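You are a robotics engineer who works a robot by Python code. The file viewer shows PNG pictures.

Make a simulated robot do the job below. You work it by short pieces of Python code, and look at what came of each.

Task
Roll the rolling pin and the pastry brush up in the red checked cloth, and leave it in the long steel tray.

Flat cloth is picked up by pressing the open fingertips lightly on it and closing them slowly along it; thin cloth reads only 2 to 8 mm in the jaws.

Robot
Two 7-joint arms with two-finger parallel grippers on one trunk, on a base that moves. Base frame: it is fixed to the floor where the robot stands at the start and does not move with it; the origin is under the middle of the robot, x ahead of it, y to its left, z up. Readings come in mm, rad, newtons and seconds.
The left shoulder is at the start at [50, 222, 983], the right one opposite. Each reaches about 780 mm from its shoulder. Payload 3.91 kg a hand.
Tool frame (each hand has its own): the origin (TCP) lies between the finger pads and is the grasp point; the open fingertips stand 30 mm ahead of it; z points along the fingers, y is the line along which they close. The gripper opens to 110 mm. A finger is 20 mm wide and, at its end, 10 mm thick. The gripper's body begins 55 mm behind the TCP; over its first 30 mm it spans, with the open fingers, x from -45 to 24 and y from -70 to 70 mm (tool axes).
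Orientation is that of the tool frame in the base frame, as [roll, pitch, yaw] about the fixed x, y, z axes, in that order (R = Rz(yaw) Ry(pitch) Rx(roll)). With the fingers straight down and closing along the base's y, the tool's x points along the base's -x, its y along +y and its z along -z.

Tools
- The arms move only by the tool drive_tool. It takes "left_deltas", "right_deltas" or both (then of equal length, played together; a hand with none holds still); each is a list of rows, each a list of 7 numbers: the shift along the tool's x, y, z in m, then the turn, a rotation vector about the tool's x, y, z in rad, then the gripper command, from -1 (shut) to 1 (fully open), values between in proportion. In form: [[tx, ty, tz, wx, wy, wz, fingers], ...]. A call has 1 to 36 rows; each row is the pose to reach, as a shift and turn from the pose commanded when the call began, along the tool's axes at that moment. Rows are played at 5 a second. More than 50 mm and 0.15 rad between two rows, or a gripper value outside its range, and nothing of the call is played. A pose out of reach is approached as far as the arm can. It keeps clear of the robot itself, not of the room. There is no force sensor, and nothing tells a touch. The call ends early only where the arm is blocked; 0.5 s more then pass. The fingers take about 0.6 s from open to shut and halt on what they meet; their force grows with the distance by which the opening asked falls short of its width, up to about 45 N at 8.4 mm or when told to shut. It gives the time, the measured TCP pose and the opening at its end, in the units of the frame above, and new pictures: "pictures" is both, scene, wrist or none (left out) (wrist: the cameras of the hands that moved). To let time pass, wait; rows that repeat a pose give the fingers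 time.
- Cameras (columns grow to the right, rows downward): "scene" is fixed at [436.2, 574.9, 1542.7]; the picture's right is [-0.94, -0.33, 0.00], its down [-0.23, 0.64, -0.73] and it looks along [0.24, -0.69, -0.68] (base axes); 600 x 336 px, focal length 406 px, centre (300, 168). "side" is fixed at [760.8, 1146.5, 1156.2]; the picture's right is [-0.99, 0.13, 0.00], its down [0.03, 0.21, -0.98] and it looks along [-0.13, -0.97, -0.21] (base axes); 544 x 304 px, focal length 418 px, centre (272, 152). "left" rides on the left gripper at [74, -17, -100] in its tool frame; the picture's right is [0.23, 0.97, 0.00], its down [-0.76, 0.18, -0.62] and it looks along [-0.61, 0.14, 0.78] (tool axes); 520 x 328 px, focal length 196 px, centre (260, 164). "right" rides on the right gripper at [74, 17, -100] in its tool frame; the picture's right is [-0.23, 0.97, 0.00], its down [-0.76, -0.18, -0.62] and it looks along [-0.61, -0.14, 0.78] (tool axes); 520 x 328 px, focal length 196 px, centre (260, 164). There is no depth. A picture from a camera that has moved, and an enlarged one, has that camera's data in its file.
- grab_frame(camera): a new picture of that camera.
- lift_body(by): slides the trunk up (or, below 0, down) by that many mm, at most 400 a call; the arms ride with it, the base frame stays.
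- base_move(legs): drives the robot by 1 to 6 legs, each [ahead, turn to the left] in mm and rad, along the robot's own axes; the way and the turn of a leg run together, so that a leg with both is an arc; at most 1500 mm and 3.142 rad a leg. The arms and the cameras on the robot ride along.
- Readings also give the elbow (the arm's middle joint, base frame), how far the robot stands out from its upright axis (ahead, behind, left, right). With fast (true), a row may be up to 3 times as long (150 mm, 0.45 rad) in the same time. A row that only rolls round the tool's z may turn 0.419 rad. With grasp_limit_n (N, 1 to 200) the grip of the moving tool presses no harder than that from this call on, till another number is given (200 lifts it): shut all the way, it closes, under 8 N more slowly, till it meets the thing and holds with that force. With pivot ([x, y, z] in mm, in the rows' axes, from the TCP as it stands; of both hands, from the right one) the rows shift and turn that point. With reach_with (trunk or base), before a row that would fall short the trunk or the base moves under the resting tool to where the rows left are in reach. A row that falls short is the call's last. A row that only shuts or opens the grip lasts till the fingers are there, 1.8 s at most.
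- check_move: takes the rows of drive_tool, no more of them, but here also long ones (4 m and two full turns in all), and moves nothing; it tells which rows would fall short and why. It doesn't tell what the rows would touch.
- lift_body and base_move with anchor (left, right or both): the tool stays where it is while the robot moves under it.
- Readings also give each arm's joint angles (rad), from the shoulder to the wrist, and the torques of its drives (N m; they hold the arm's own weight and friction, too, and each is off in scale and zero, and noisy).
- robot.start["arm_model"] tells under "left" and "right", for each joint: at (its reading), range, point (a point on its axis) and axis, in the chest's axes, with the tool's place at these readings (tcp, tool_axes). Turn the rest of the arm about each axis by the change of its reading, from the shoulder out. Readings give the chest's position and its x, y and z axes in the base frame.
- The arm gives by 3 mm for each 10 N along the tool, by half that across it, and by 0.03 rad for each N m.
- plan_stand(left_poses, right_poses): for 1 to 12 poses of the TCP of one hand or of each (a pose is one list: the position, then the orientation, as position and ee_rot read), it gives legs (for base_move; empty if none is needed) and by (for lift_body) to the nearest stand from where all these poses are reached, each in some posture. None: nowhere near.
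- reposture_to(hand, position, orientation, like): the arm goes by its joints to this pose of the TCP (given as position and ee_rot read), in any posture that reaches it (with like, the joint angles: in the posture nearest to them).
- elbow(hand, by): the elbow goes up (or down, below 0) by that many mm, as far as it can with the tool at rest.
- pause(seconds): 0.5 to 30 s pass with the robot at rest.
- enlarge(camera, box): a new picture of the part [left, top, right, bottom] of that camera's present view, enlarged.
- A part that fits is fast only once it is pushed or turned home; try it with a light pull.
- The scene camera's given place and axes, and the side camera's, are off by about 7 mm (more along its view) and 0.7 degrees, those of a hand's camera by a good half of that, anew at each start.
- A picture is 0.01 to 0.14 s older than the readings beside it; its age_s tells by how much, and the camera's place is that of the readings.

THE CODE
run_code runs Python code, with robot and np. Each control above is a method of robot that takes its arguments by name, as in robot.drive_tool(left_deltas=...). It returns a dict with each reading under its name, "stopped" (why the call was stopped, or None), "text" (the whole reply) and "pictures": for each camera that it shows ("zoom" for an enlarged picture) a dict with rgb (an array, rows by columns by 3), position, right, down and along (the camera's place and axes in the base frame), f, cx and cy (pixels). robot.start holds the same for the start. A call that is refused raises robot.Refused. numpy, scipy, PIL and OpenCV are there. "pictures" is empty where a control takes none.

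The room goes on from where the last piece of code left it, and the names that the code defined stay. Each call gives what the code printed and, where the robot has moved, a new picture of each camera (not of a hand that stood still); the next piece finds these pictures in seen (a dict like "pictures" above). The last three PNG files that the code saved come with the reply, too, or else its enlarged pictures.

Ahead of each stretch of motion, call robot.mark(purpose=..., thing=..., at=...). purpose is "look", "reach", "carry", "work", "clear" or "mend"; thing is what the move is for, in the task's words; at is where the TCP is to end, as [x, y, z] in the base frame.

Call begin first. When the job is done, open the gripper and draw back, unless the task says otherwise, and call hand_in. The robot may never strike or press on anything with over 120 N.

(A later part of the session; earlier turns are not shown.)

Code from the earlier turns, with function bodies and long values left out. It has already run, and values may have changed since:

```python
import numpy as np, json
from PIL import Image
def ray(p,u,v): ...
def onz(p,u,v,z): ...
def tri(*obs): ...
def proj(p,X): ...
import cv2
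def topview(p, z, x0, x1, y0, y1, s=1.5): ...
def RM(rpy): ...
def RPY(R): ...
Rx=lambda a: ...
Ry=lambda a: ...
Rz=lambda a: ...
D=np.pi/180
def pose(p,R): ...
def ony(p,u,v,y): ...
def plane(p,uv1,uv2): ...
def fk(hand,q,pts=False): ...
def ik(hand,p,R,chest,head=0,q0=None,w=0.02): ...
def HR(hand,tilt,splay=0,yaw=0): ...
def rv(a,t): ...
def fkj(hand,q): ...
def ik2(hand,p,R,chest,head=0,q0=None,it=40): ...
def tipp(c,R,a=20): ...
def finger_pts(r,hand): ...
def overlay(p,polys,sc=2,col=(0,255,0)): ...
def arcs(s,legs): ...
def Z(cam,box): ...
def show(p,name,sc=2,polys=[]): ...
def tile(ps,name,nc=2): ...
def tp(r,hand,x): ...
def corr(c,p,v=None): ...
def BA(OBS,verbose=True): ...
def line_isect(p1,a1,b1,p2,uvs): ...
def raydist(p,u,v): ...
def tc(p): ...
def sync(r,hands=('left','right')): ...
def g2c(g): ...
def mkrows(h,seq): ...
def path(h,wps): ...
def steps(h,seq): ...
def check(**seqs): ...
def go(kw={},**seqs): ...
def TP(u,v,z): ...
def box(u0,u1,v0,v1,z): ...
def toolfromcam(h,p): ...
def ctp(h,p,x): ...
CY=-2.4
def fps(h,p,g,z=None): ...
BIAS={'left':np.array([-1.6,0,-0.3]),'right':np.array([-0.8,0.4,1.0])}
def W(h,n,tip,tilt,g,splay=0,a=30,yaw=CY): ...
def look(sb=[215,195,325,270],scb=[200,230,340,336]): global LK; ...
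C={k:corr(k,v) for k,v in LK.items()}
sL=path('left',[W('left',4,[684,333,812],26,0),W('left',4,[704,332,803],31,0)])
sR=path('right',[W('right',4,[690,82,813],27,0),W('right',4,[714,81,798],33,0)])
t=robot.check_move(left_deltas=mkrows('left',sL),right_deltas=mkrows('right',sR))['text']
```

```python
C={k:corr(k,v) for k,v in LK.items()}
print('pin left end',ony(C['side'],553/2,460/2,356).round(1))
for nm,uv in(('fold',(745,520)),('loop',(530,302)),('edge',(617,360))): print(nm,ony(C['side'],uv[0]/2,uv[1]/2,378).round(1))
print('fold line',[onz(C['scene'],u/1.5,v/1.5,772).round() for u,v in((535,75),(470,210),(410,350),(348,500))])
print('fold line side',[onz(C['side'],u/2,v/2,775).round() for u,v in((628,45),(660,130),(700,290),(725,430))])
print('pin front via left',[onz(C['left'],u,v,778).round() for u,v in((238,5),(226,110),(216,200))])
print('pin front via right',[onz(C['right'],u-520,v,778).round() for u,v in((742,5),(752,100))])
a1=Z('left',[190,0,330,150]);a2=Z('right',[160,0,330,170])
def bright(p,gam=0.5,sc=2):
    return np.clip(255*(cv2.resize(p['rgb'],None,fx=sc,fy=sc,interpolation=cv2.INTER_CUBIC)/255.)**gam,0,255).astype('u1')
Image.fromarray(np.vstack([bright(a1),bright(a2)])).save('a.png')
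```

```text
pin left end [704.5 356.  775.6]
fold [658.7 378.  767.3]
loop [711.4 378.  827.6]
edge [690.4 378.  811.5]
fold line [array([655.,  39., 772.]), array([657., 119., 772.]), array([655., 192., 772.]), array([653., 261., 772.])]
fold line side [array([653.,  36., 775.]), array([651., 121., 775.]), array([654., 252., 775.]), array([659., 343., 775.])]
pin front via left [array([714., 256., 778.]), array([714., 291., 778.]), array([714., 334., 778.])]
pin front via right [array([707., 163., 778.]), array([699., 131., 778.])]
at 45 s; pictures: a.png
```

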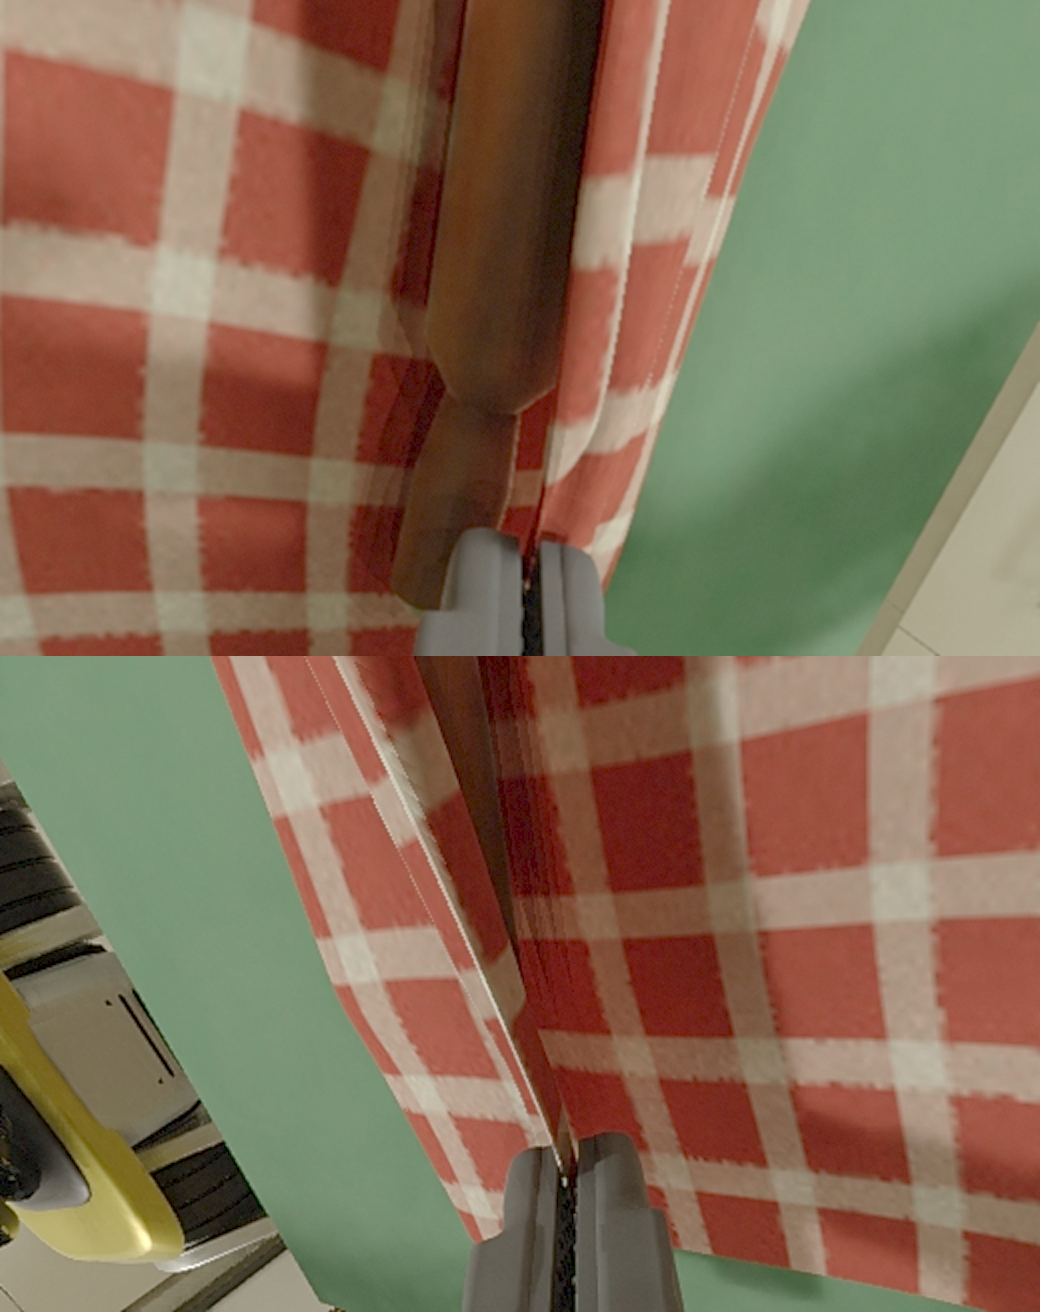

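```python
SP=21
sL=path('left',[W('left',2,[705,332,803],31,0),W('left',3,[708,332,810],29,44),W('left',4,[716,330,842],17,70,3),W('left',7,[694,284,836],-10,90,SP)])
sR=path('right',[W('right',2,[700,81,800],33,0),W('right',3,[701,81,807],31,44),W('right',4,[709,84,842],18,70,3),W('right',7,[686,133,836],-10,90,SP)])
t=robot.check_move(left_deltas=mkrows('left',sL),right_deltas=mkrows('right',sR))['text'];print(steps('left',sL),steps('right',sR),t)
```

```text
(16, np.float64(11.6), np.float64(0.108)) (16, np.float64(12.8), np.float64(0.111)) every row is in reach
at 45 s; pictures: scene, side
```

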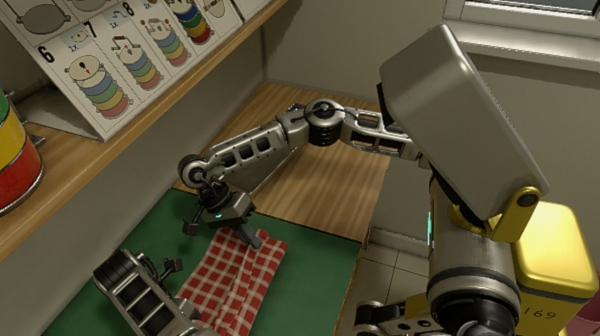

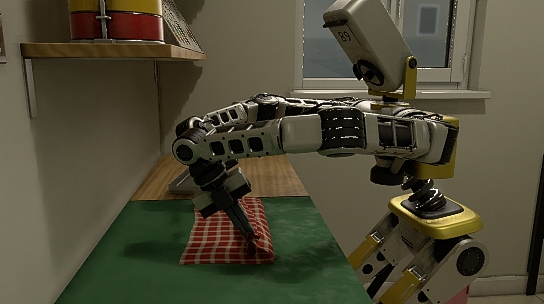

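```python
robot.mark(purpose='clear',thing='red checked cloth',at=sR[4][0].round().tolist())
r13=go(left=sL[:5],right=sR[:5])
look([195,195,305,270])
```

```text
left at [721.9 331.  836.9] err [-2.2 -0.4  0.4] rot err [0.    0.003 0.001] gap 44.1 q [1.799, 0.483, -1.957, 1.087, -1.054, 1.89, -1.141] tq [13.98, -0.37, 3.76, -1.06, 0.2, 0.28, 0.13]
right at [715.9  81.  833.1] err [-1.3  1.   1.4] rot err [0.    0.001 0.001] gap 43.8 q [1.721, 0.12, -1.826, 1.002, -0.864, 1.759, -0.574] tq [10.8, 0.12, 3.61, -0.81, 0.35, 0.36, 0.0]
t 46.7 chest [263.6, 63.8, 984.0] stopped None
a.png 328 520
at 47 s; pictures: scene, right, left, side, a.png, b.png, c.png
```

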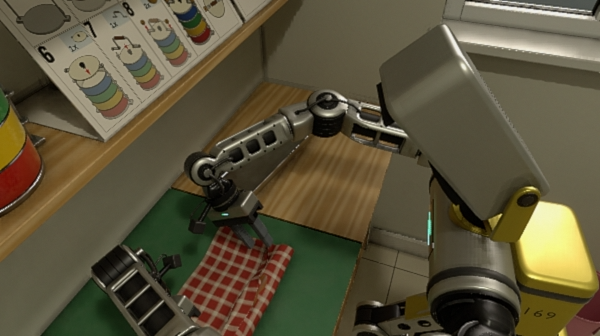

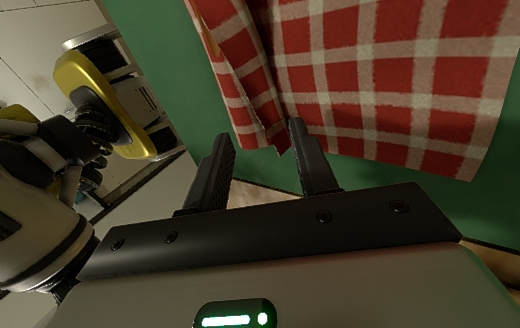

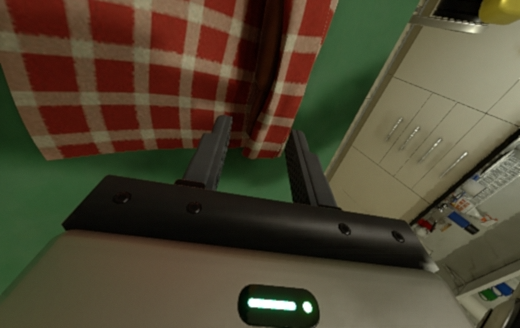

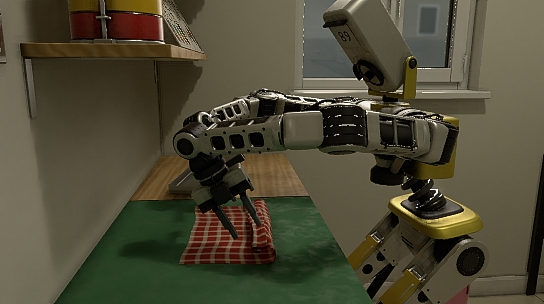

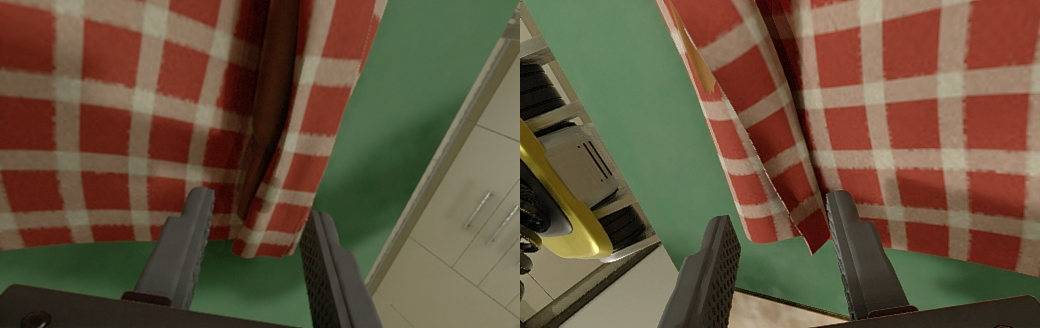

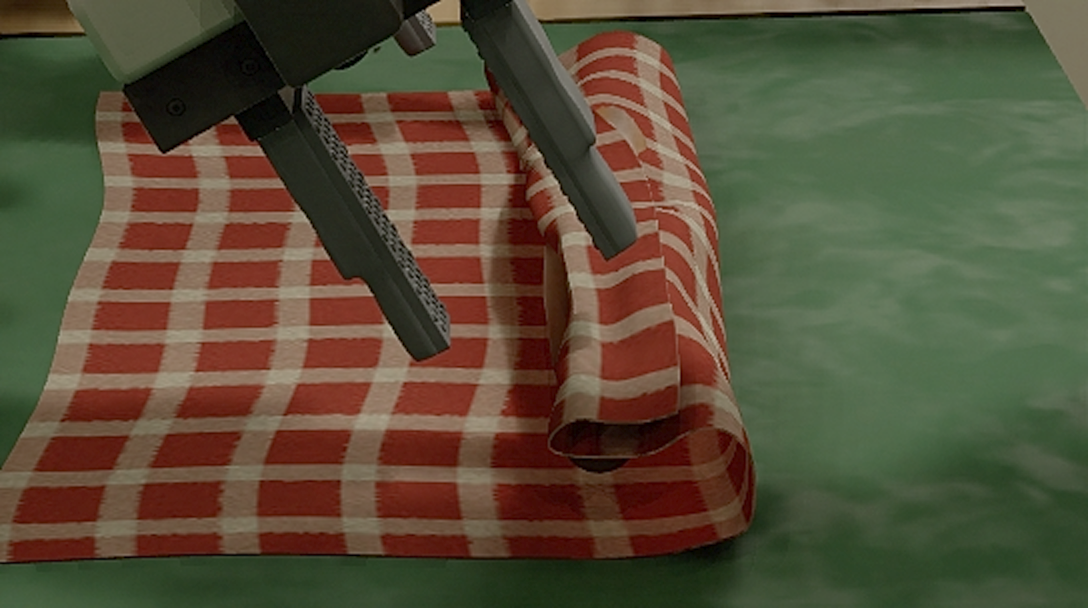

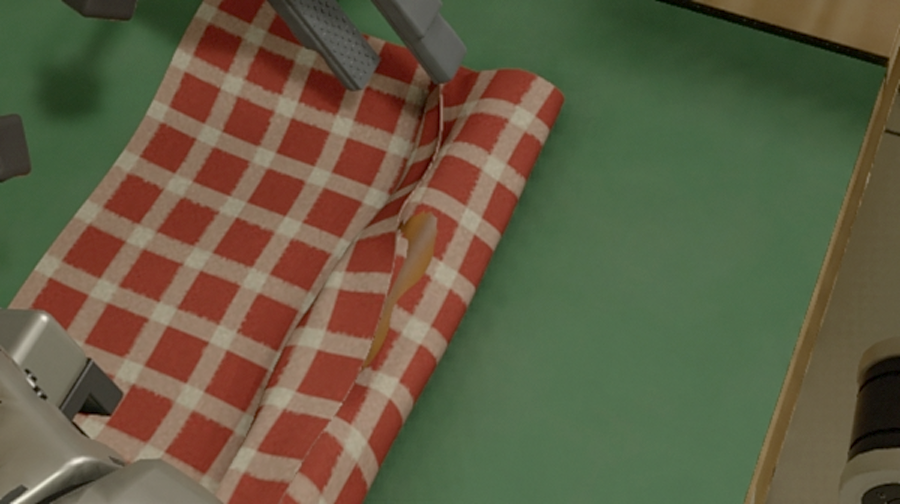

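```python
q1=Z('scene',[225,245,305,325]);q2=Z('side',[235,195,290,240]);q3=Z('right',[170,0,310,170]);q4=Z('side',[235,225,290,270]);q5=Z('left',[210,0,350,170])
Image.fromarray(bright(q1,0.7,1.8)).save('a.png');Image.fromarray(np.vstack([bright(q2,0.6),bright(q4,0.5)])).save('b.png');Image.fromarray(np.vstack([bright(q3,0.6),bright(q5,0.55)])).save('c.png')
```

```text
at 47 s; pictures: a.png, b.png, c.png
```

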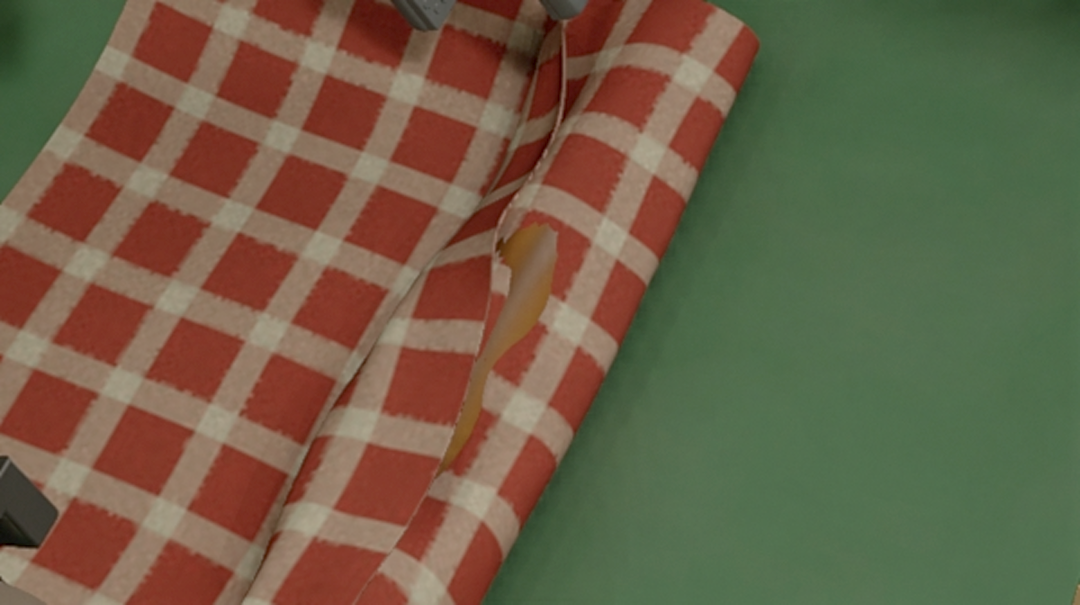

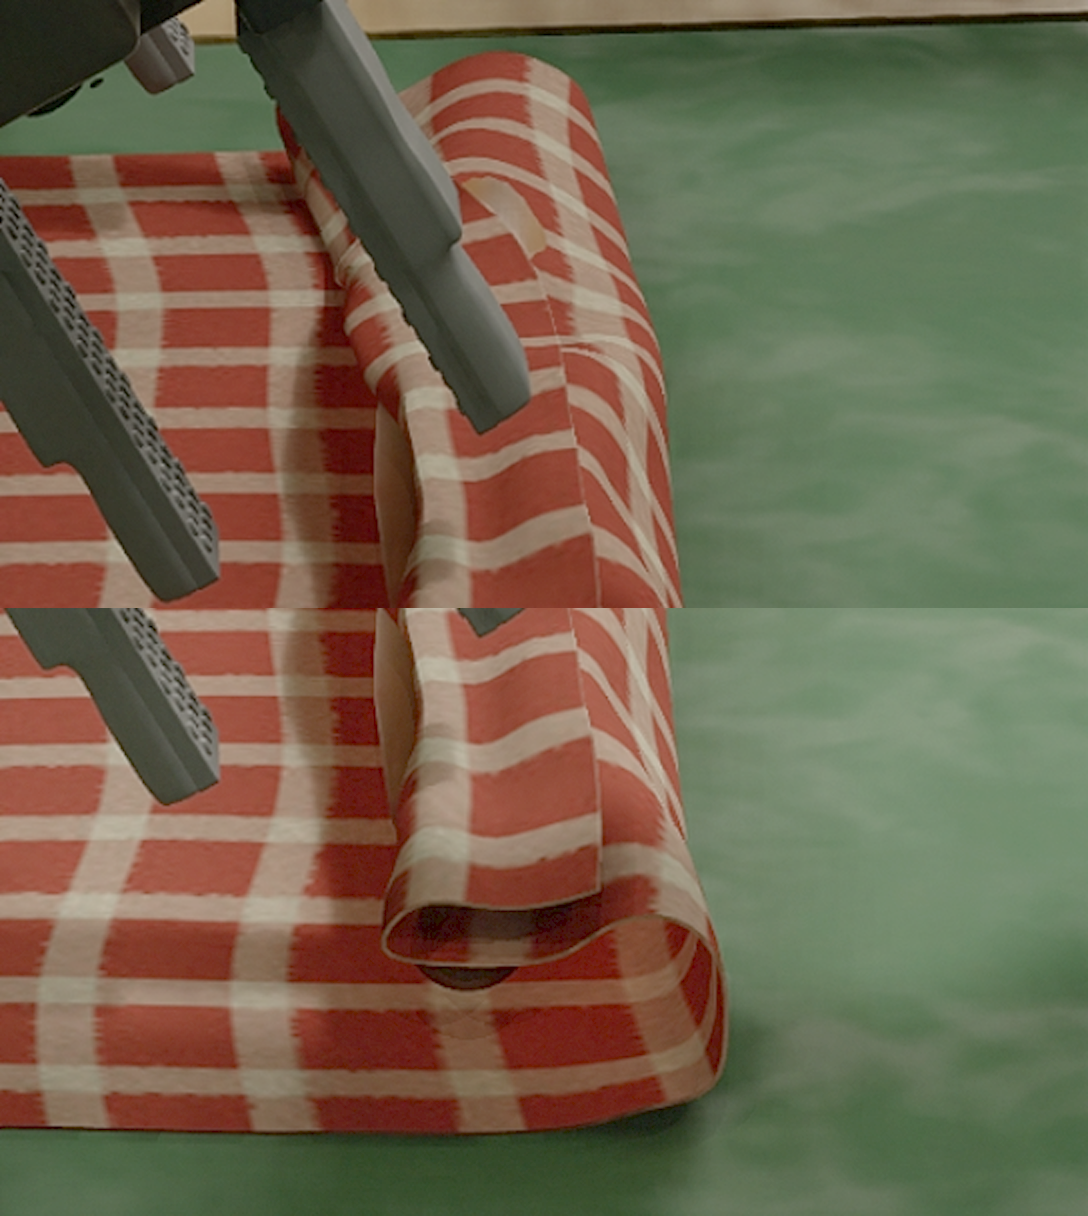

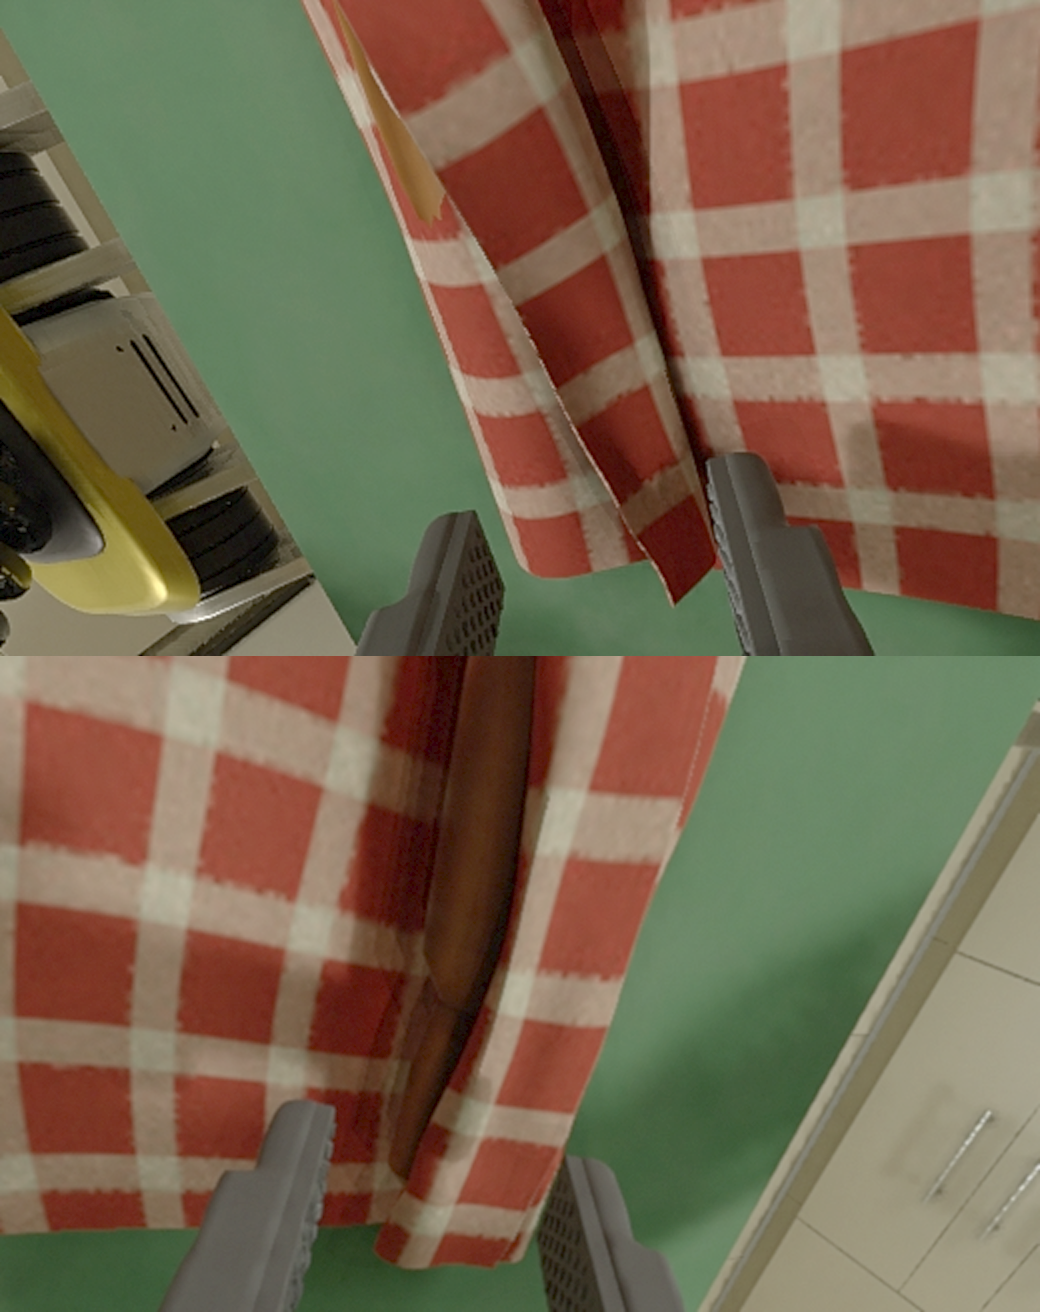

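```python
c1,c2,c3,c4,c5=corr('scene',q1),corr('side',q2),corr('right',q3),corr('side',q4),corr('left',q5)
print('left corner',tri((c4,299,141),(c5,248,304)),'left hinge',tri((c4,193,169),(c5,188,297)))
for uv,y in (((598,825),365),((590,718),335),((578,660),305)): print('edge',ony(c4,uv[0]/2,(uv[1]-608)/2,y).round(1))
for uv,y in (((572,438),275),((563,378),245),((555,340),215),((542,290),185)): print('edge',ony(c2,uv[0]/2,uv[1]/2,y).round(1))
print('left fold',ony(c4,728/2,(1020-608)/2,380).round(1),'top',ony(c4,655/2,(913-608)/2,380).round(1),'pin end bottom',ony(c4,465/2,(990-608)/2,356).round(1))
# right part: scene x right wrist, edge at stripe crossings
for a_,b_ in (((492,245),(425,145)),((527,182),(508,293)),((557,122),(572,410)),((563,60),(630,525))):
    print('edge R',tri((c1,a_[0]/1.8,a_[1]/1.8),(c3,b_[0]/2,b_[1]/2)))
for a_,b_ in (((430,265),(555,80)),((480,210),(615,212)),((510,150),(660,345)),((530,95),(695,470))):
    print('hinge R',tri((c1,a_[0]/1.8,a_[1]/1.8),(c3,b_[0]/2,b_[1]/2)))
print('handle patch',tri((c1,528/1.8,226/1.8),(c2,485/2,178/2)),tri((c1,528/1.8,226/1.8),(c3,430/2,220/2)))
print('right fold corner',tri((c1,758/1.8,42/1.8),(c3,520/2,570/2)))
for h in('left','right'):
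    print(h,[np.mean(f,0).round(1) for f in finger_pts(r13,h)])
```

```text
left corner (array([674.3, 372.7, 794.9]), [0.7, 0.7]) left hinge (array([705.5, 368.7, 785.7]), [0.5, 0.5])
edge [673.9 365.  801.3]
edge [671.7 335.  805.5]
edge [670.1 305.  802.5]
edge [667.7 275.  793.4]
edge [665.9 245.  792. ]
edge [664.  215.  787.1]
edge [663.1 185.  784.9]
left fold [656.3 380.  776.1] top [667.3 380.  793.7] pin end bottom [693.1 356.  771.5]
edge R (array([678.1, 149.7, 793.8]), [0.5, 0.5])
edge R (array([679.4, 122.5, 786.2]), [1.1, 1.1])
edge R (array([681.5,  95.6, 779.5]), [2.1, 2.1])
edge R (array([689.4,  70.2, 779.2]), [5.8, 5.8])
hinge R (array([697. , 152.3, 778.1]), [0.5, 0.5])
hinge R (array([694.9, 127.4, 767.9]), [1.4, 1.4])
hinge R (array([696.2, 100.6, 762.5]), [0.4, 0.4])
hinge R (array([699.2,  74.3, 761.2]), [5.1, 5.1])
handle patch (array([670.5, 140.8, 791.5]), [1.5, 1.5]) (array([671.6, 138.9, 791.9]), [1.3, 1.3])
right fold corner (array([638.4,  43.6, 772.4]), [3.4, 3.4])
left [array([730.9, 330.6, 797.5]), array([683.7, 332.6, 823.9])]
right [array([677.4,  82.6, 821.3]), array([723.5,  80.7, 793.5])]
at 47 s; pictures: none, as the robot has not moved
```

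```python
def WR(h,n,rear,tilt,g,splay=0,yaw=CY):
    nrm=Rz(yaw*D)@np.array([np.cos(tilt*D),0,-np.sin(tilt*D)])
    return W(h,n,np.array(rear,float)+nrm*g/2,tilt,g,splay,30,yaw)
sL=path('left',[WR('left',10,[657,343,815],-25,56)])
sR=path('right',[WR('right',10,[672,50,808],-15,46)])
t=robot.check_move(left_deltas=mkrows('left',sL),right_deltas=mkrows('right',sR))['text'];print(steps('left',sL),steps('right',sR),t)
if t.startswith('every') and max(steps('left',sL)[2],steps('right',sR)[2])<0.15:
    robot.mark(purpose='mend',thing='red checked cloth',at=sL[-1][0].round().tolist())
    r14=go(left=sL,right=sR)
    p1=Z('left',[170,10,350,190]);p2=Z('right',[170,10,350,190]);p3=Z('side',[230,195,300,270]);p4=Z('scene',[225,230,315,320])
    Image.fromarray(np.vstack([bright(p1,0.6),bright(p2,0.6)])).save('a.png');Image.fromarray(bright(p3,0.55)).save('b.png');Image.fromarray(bright(p4,0.7,1.8)).save('c.png')
```

```text
(10, np.float64(8.4), np.float64(0.139)) (10, np.float64(6.6), np.float64(0.119)) every row is in reach
left at [669.2 342.2 854.3] err [-2.1 -0.3 -0. ] rot err [-0.004 -0.003  0.001] gap 55.8 q [2.04, 1.143, -1.944, 2.194, -1.735, 1.236, -0.621] tq [7.84, -4.21, 4.46, -1.25, -0.11, -0.17, 0.02]
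right at [685.7  49.8 842.5] err [-1.5  0.8  0.6] rot err [ 0.001 -0.002  0.005] gap 46.0 q [2.068, 0.37, -1.969, 1.922, -1.464, 1.239, 0.038] tq [8.31, -0.48, 3.74, -1.16, -0.15, 0.17, -0.03]
t 49.3 chest [265.6, 63.5, 983.5] stopped None
at 49 s; pictures: scene, right, left, side, a.png, b.png, c.png
```

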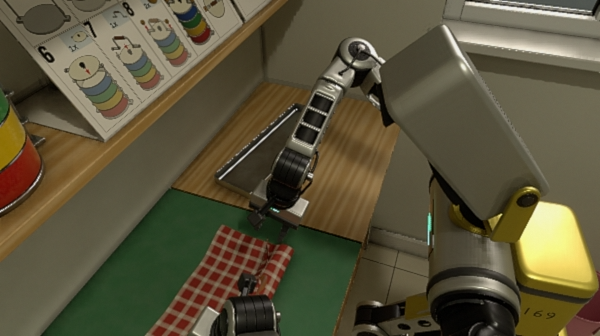

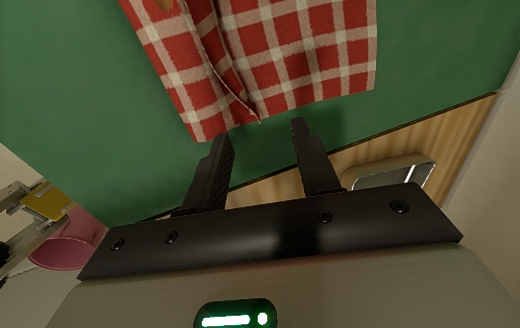

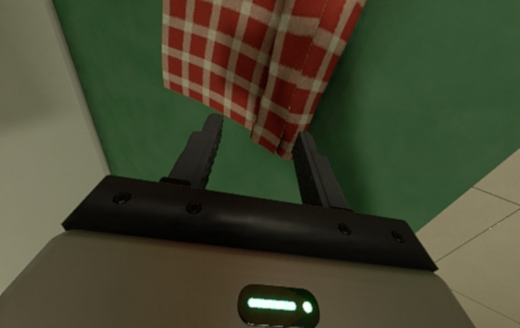

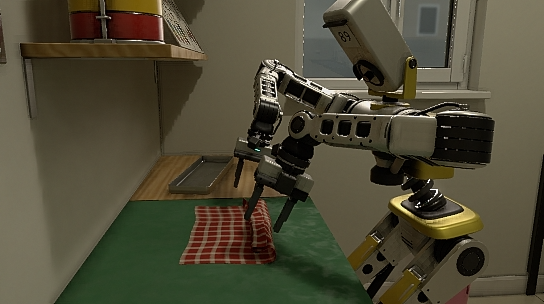

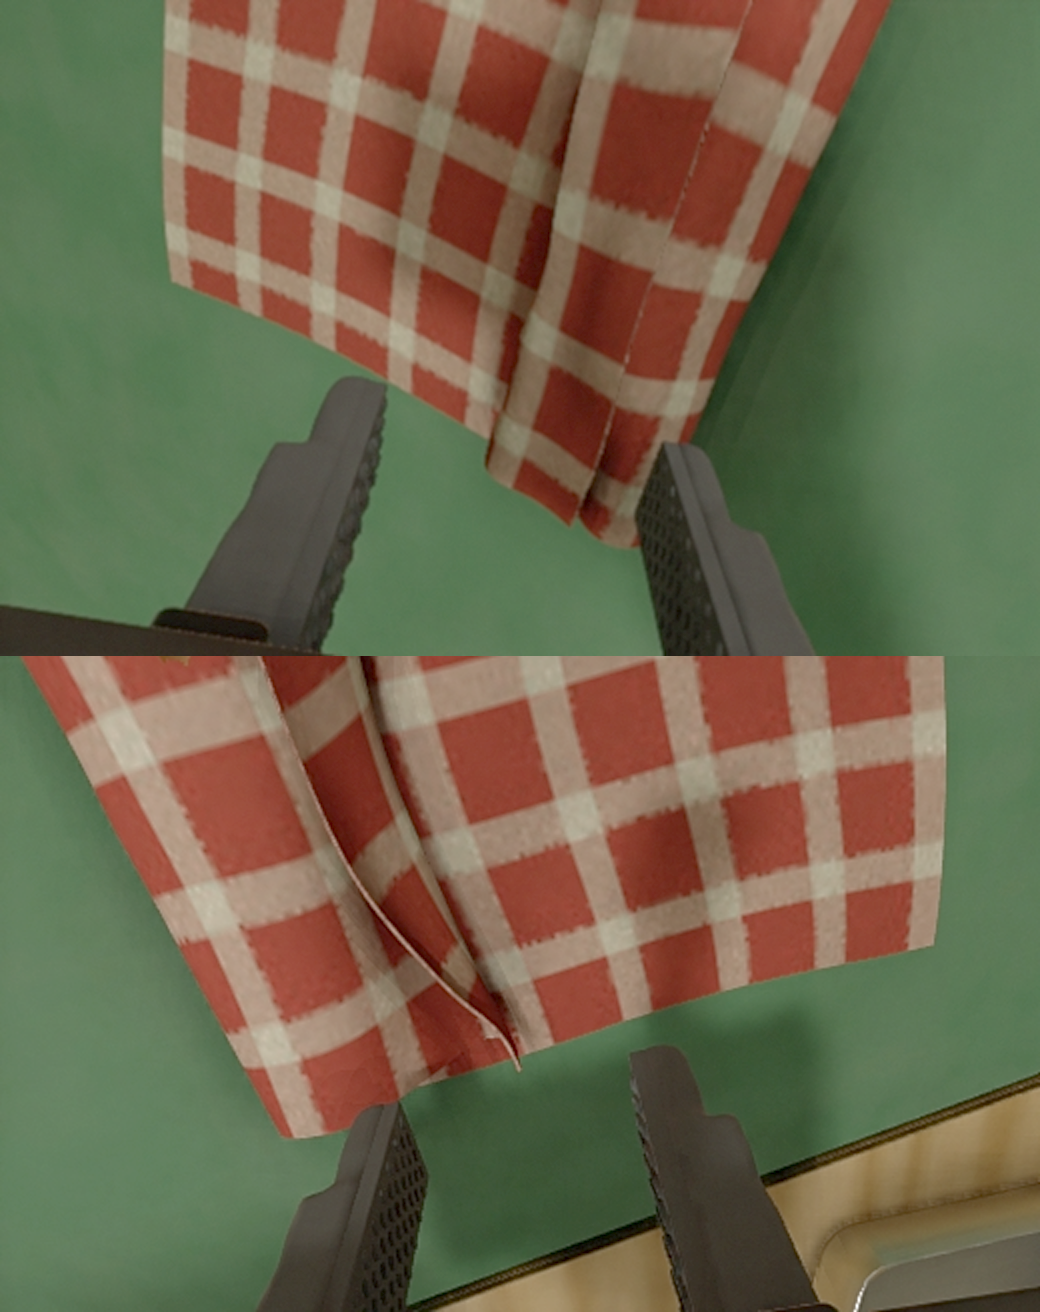

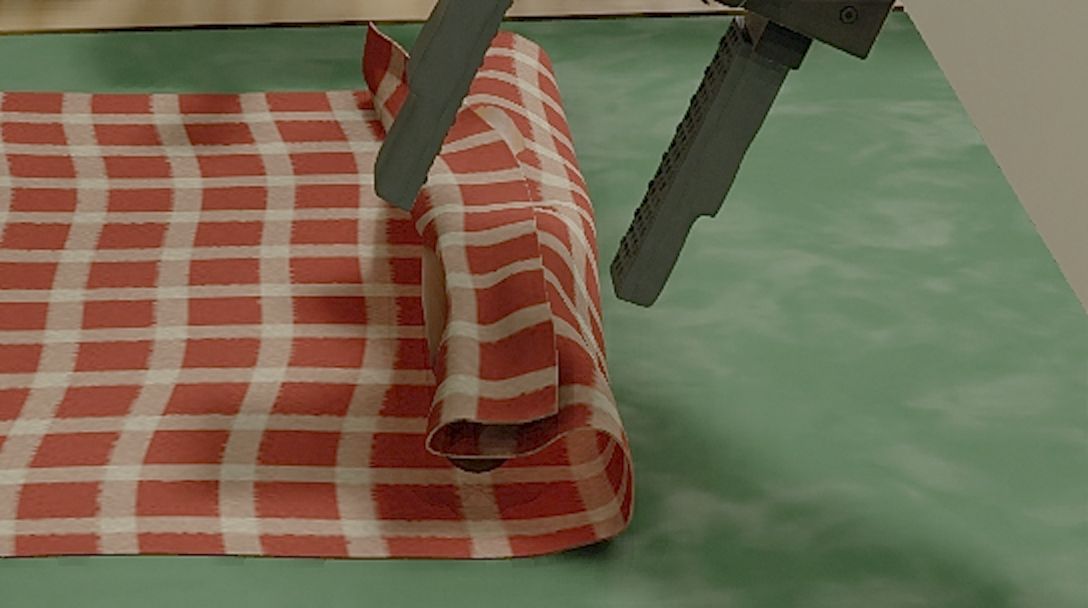

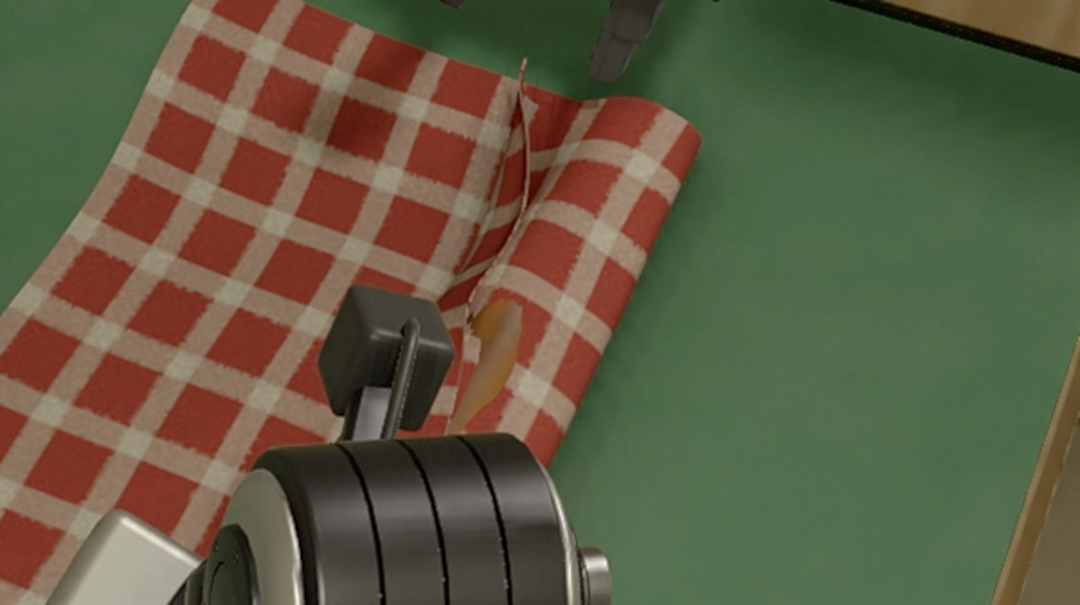

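```python
d1,d2,d3,d4=corr('left',p1),corr('right',p2),corr('side',p3),corr('scene',p4)
print('R corner',tri((d2,259.5,207),(d3,371/2,23/2),(d4,524/1.8,59/1.8),(c3,338,302)))
print('R e1',tri((d2,455/2,334/2),(c3,315,262)),'R e2',tri((d2,365/2,237/2),(c3,286,205)),'R e3',tri((d2,295/2,80/2),(c3,254,146)))
print('R flap s60 edge',tri((d2,408/2,432/2),(d4,590/1.8,102/1.8)),'x1',tri((d2,385/2,345/2),(d4,565/1.8,155/1.8)),'s90 x1',tri((d2,275/2,385/2),(d4,640/1.8,165/1.8)))
print('R hinge end',tri((d2,505/2,395/2),(d4,520/1.8,88/1.8)))
print('L corner',tri((d1,286,263),(c5,248,304),(d3,555/2,413/2)))
print('L e1',tri((d1,593/2,480/2),(d3,556/2,372/2)),'e2',tri((d1,310,194),(d3,548/2,310/2)),'e3',tri((d1,330,120),(d3,542/2,268/2)),'e4',tri((d1,362,30),(d3,537/2,230/2)))
print('L hinge',tri((d1,243,232),(d3,427/2,443/2)),'s30 x1',tri((d1,512/2,440/2),(d3,455/2,390/2)),'s30 x2',tri((d1,540/2,345/2),(d3,463/2,335/2)))
print('flap s90 x2',tri((d1,680/2,398/2),(d3,590/2,365/2)),'x3',tri((d1,722/2,277/2),(d3,585/2,330/2)),'end hump',tri((d1,600/2,538/2),(d3,590/2,428/2)))
```

```text
R corner (array([700.3,  47.5, 788.4]), [0.7, 0.4, 0.6, 0.6])
R e1 (array([691.9,  69. , 785.5]), [1.2, 1.2]) R e2 (array([680.6,  93.8, 779.9]), [0.3, 0.3]) R e3 (array([679.2, 122.5, 786.9]), [0.7, 0.7])
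R flap s60 edge (array([673.8,  53. , 784.9]), [1.3, 1.3]) x1 (array([676.3,  71.2, 776.9]), [0.8, 0.8]) s90 x1 (array([649.8,  72.8, 784.2]), [0.4, 0.4])
R hinge end (array([700.1,  50.3, 778.1]), [1.9, 1.9])
L corner (array([674.2, 373.4, 795. ]), [0.7, 0.9, 1.1])
L e1 (array([672.2, 357. , 797.9]), [0.9, 0.9]) e2 (array([671. , 330.1, 803. ]), [1.0, 1.0]) e3 (array([670.4, 299.3, 802.1]), [0.3, 0.3]) e4 (array([668.4, 269.5, 800.9]), [0.4, 0.4])
L hinge (array([705.8, 371.1, 787.1]), [0.9, 0.9]) s30 x1 (array([697.2, 357. , 794.2]), [1.3, 1.3]) s30 x2 (array([693.3, 329.3, 796.9]), [0.7, 0.7])
flap s90 x2 (array([660. , 333.2, 788.6]), [1.4, 1.4]) x3 (array([659.1, 305.8, 786.5]), [0.2, 0.2]) end hump (array([666.6, 376.5, 791.6]), [0.2, 0.2])
at 49 s; pictures: none, as the robot has not moved
```

```python
sL=path('left',[WR('left',3,[659,343,796],-25,56),WR('left',3,[675.5,343,793],-25,52),WR('left',2,[680,343,801],-23,44),WR('left',2,[688,343,807],-18,32),WR('left',2,[697,343,806],-8,16),WR('left',2,[701,343,801],0,0)])
sR=path('right',[WR('right',6,[683,60,783],-9,36),WR('right',4,[690,60,773],-4,22),WR('right',4,[696,60,769.5],0,0)])
t=robot.check_move(left_deltas=mkrows('left',sL),right_deltas=mkrows('right',sR))['text'];print(steps('left',sL),steps('right',sR),t)
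print([round(float(s[2]),1) for s in sL],[round(float(s[2]),1) for s in sR])
robot.mark(purpose='mend',thing='red checked cloth',at=sL[-1][0].round().tolist())
r15=go(left=sL[:10],right=sR[:10])
def look2(sb=[225,195,305,270],scb=[215,230,325,330]):
    global LK,C
    LK={'left':Z('left',[150,0,370,190]),'right':Z('right',[150,0,370,190]),'side':Z('side',sb),'scene':Z('scene',scb)}
    C={k:corr(k,v) for k,v in LK.items()}
    Image.fromarray(np.vstack([bright(LK['left'],0.6),bright(LK['right'],0.6)])).save('a.png');Image.fromarray(bright(LK['side'],0.55)).save('b.png');Image.fromarray(bright(LK['scene'],0.7,1.5)).save('c.png')
look2()
```

```text
(14, np.float64(8.7), np.float64(0.092)) (14, np.float64(6.9), np.float64(0.023)) every row is in reach
[56.0, 56.0, 56.0, 55.4, 54.0, 52.0, 48.7, 44.0, 38.5, 32.0, 24.3, 16.0, 6.0, 0.0] [45.6, 44.4, 42.7, 40.6, 38.3, 36.0, 33.3, 30.0, 26.2, 22.0, 16.2, 8.9, 2.6, 0.0]
left at [694.2 341.8 841.1] err [-1.3 -1.   0.3] rot err [ 0.001 -0.002 -0.001] gap 33.1 q [1.997, 1.021, -1.962, 2.016, -1.623, 1.246, -0.709] tq [9.46, -3.22, 4.43, -0.66, -0.18, -0.09, 0.12]
right at [700.3  59.3 804.6] err [0.6 0.1 1.9] rot err [0.002 0.    0.006] gap 21.7 q [1.916, 0.328, -1.962, 1.721, -1.346, 1.251, -0.141] tq [8.87, -0.32, 3.84, -0.78, -0.17, 0.08, 0.04]
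t 51.8 chest [264.1, 63.3, 985.6] stopped None
at 52 s; pictures: scene, right, left, side, a.png, b.png, c.png
```

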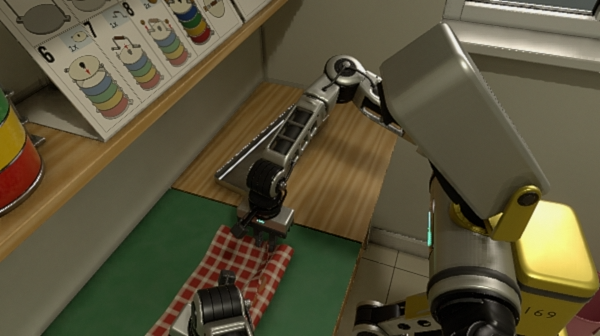

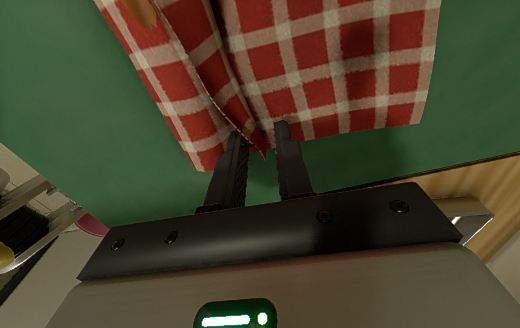

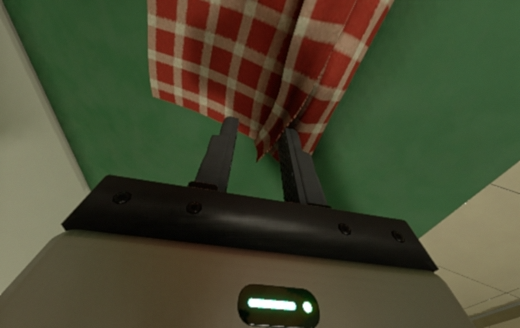

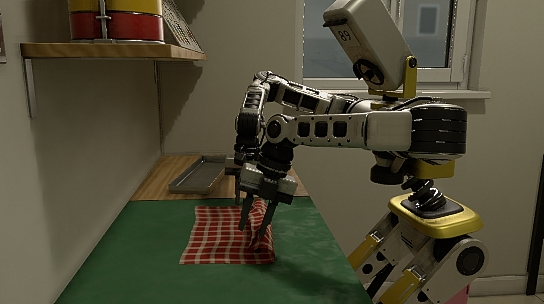

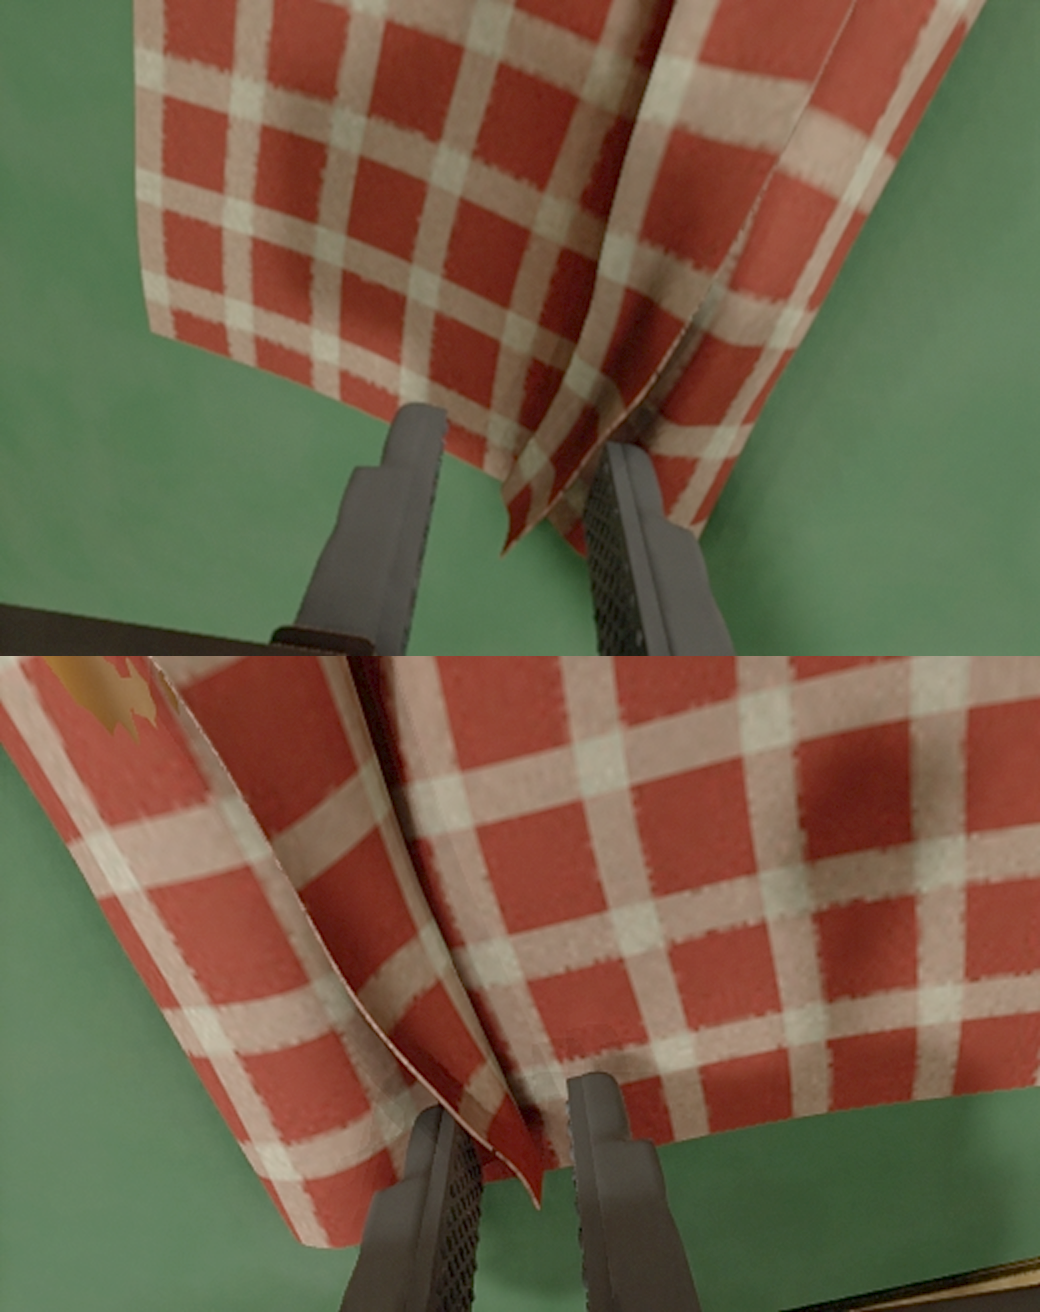

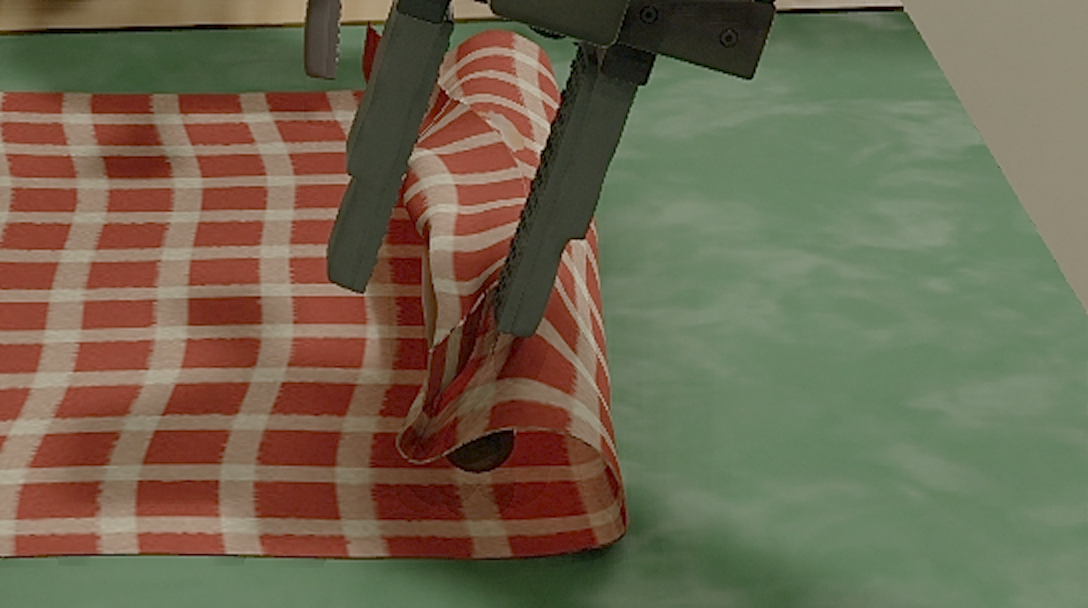

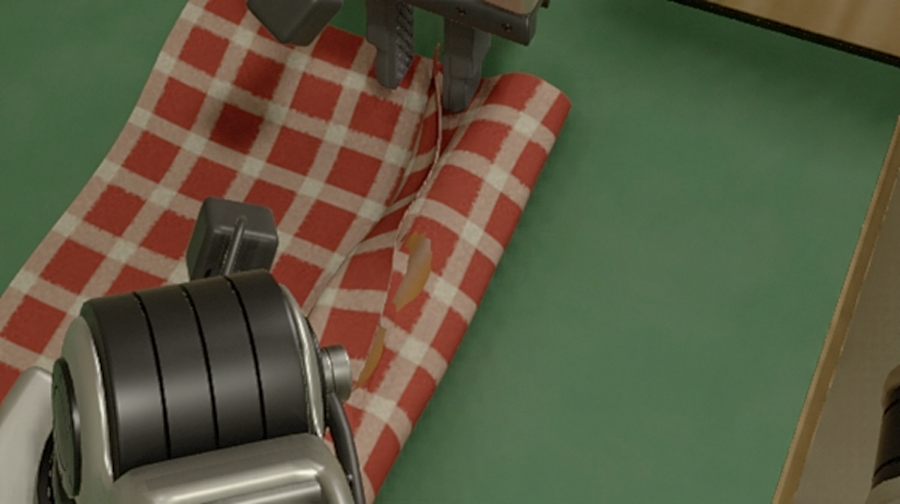

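```python
print('L corner',tri((C['left'],252,277),(C['side'],432/2,348/2)),'hinge',tri((C['left'],251,243),(C['side'],400/2,448/2)))
sL=path('left',[WR('left',2,[695,345,802],-9,18),WR('left',2,[702,345,796],0,0)]);sR=path('right',[WR('right',4,[696,60,769.5],0,0)])
sL.append(sL[-1]);sR.append(sR[-1])
r16=go(left=sL,right=sR)
look2()
```

```text
L corner (array([703.1, 367.2, 810.4]), [1.8, 1.8]) hinge (array([712.3, 365.4, 783.6]), [0.7, 0.7])
left at [702.9 344.7 827.4] err [-0.7 -0.3  1.1] rot err [ 0.002  0.002 -0.001] gap 1.7 q [1.925, 0.85, -1.951, 1.719, -1.356, 1.435, -0.894] tq [11.12, -2.04, 4.76, -0.84, 0.1, -0.01, 0.07]
right at [696.7  60.2 800.6] err [-0.1  0.6  2.1] rot err [-0.    -0.001  0.003] gap 1.6 q [1.885, 0.325, -1.948, 1.679, -1.29, 1.278, -0.19] tq [9.26, 0.84, 4.15, -0.75, -0.02, 0.08, -0.01]
t 54.4 chest [264.3, 63.3, 985.4] stopped None
at 54 s; pictures: scene, right, left, side, a.png, b.png, c.png
```

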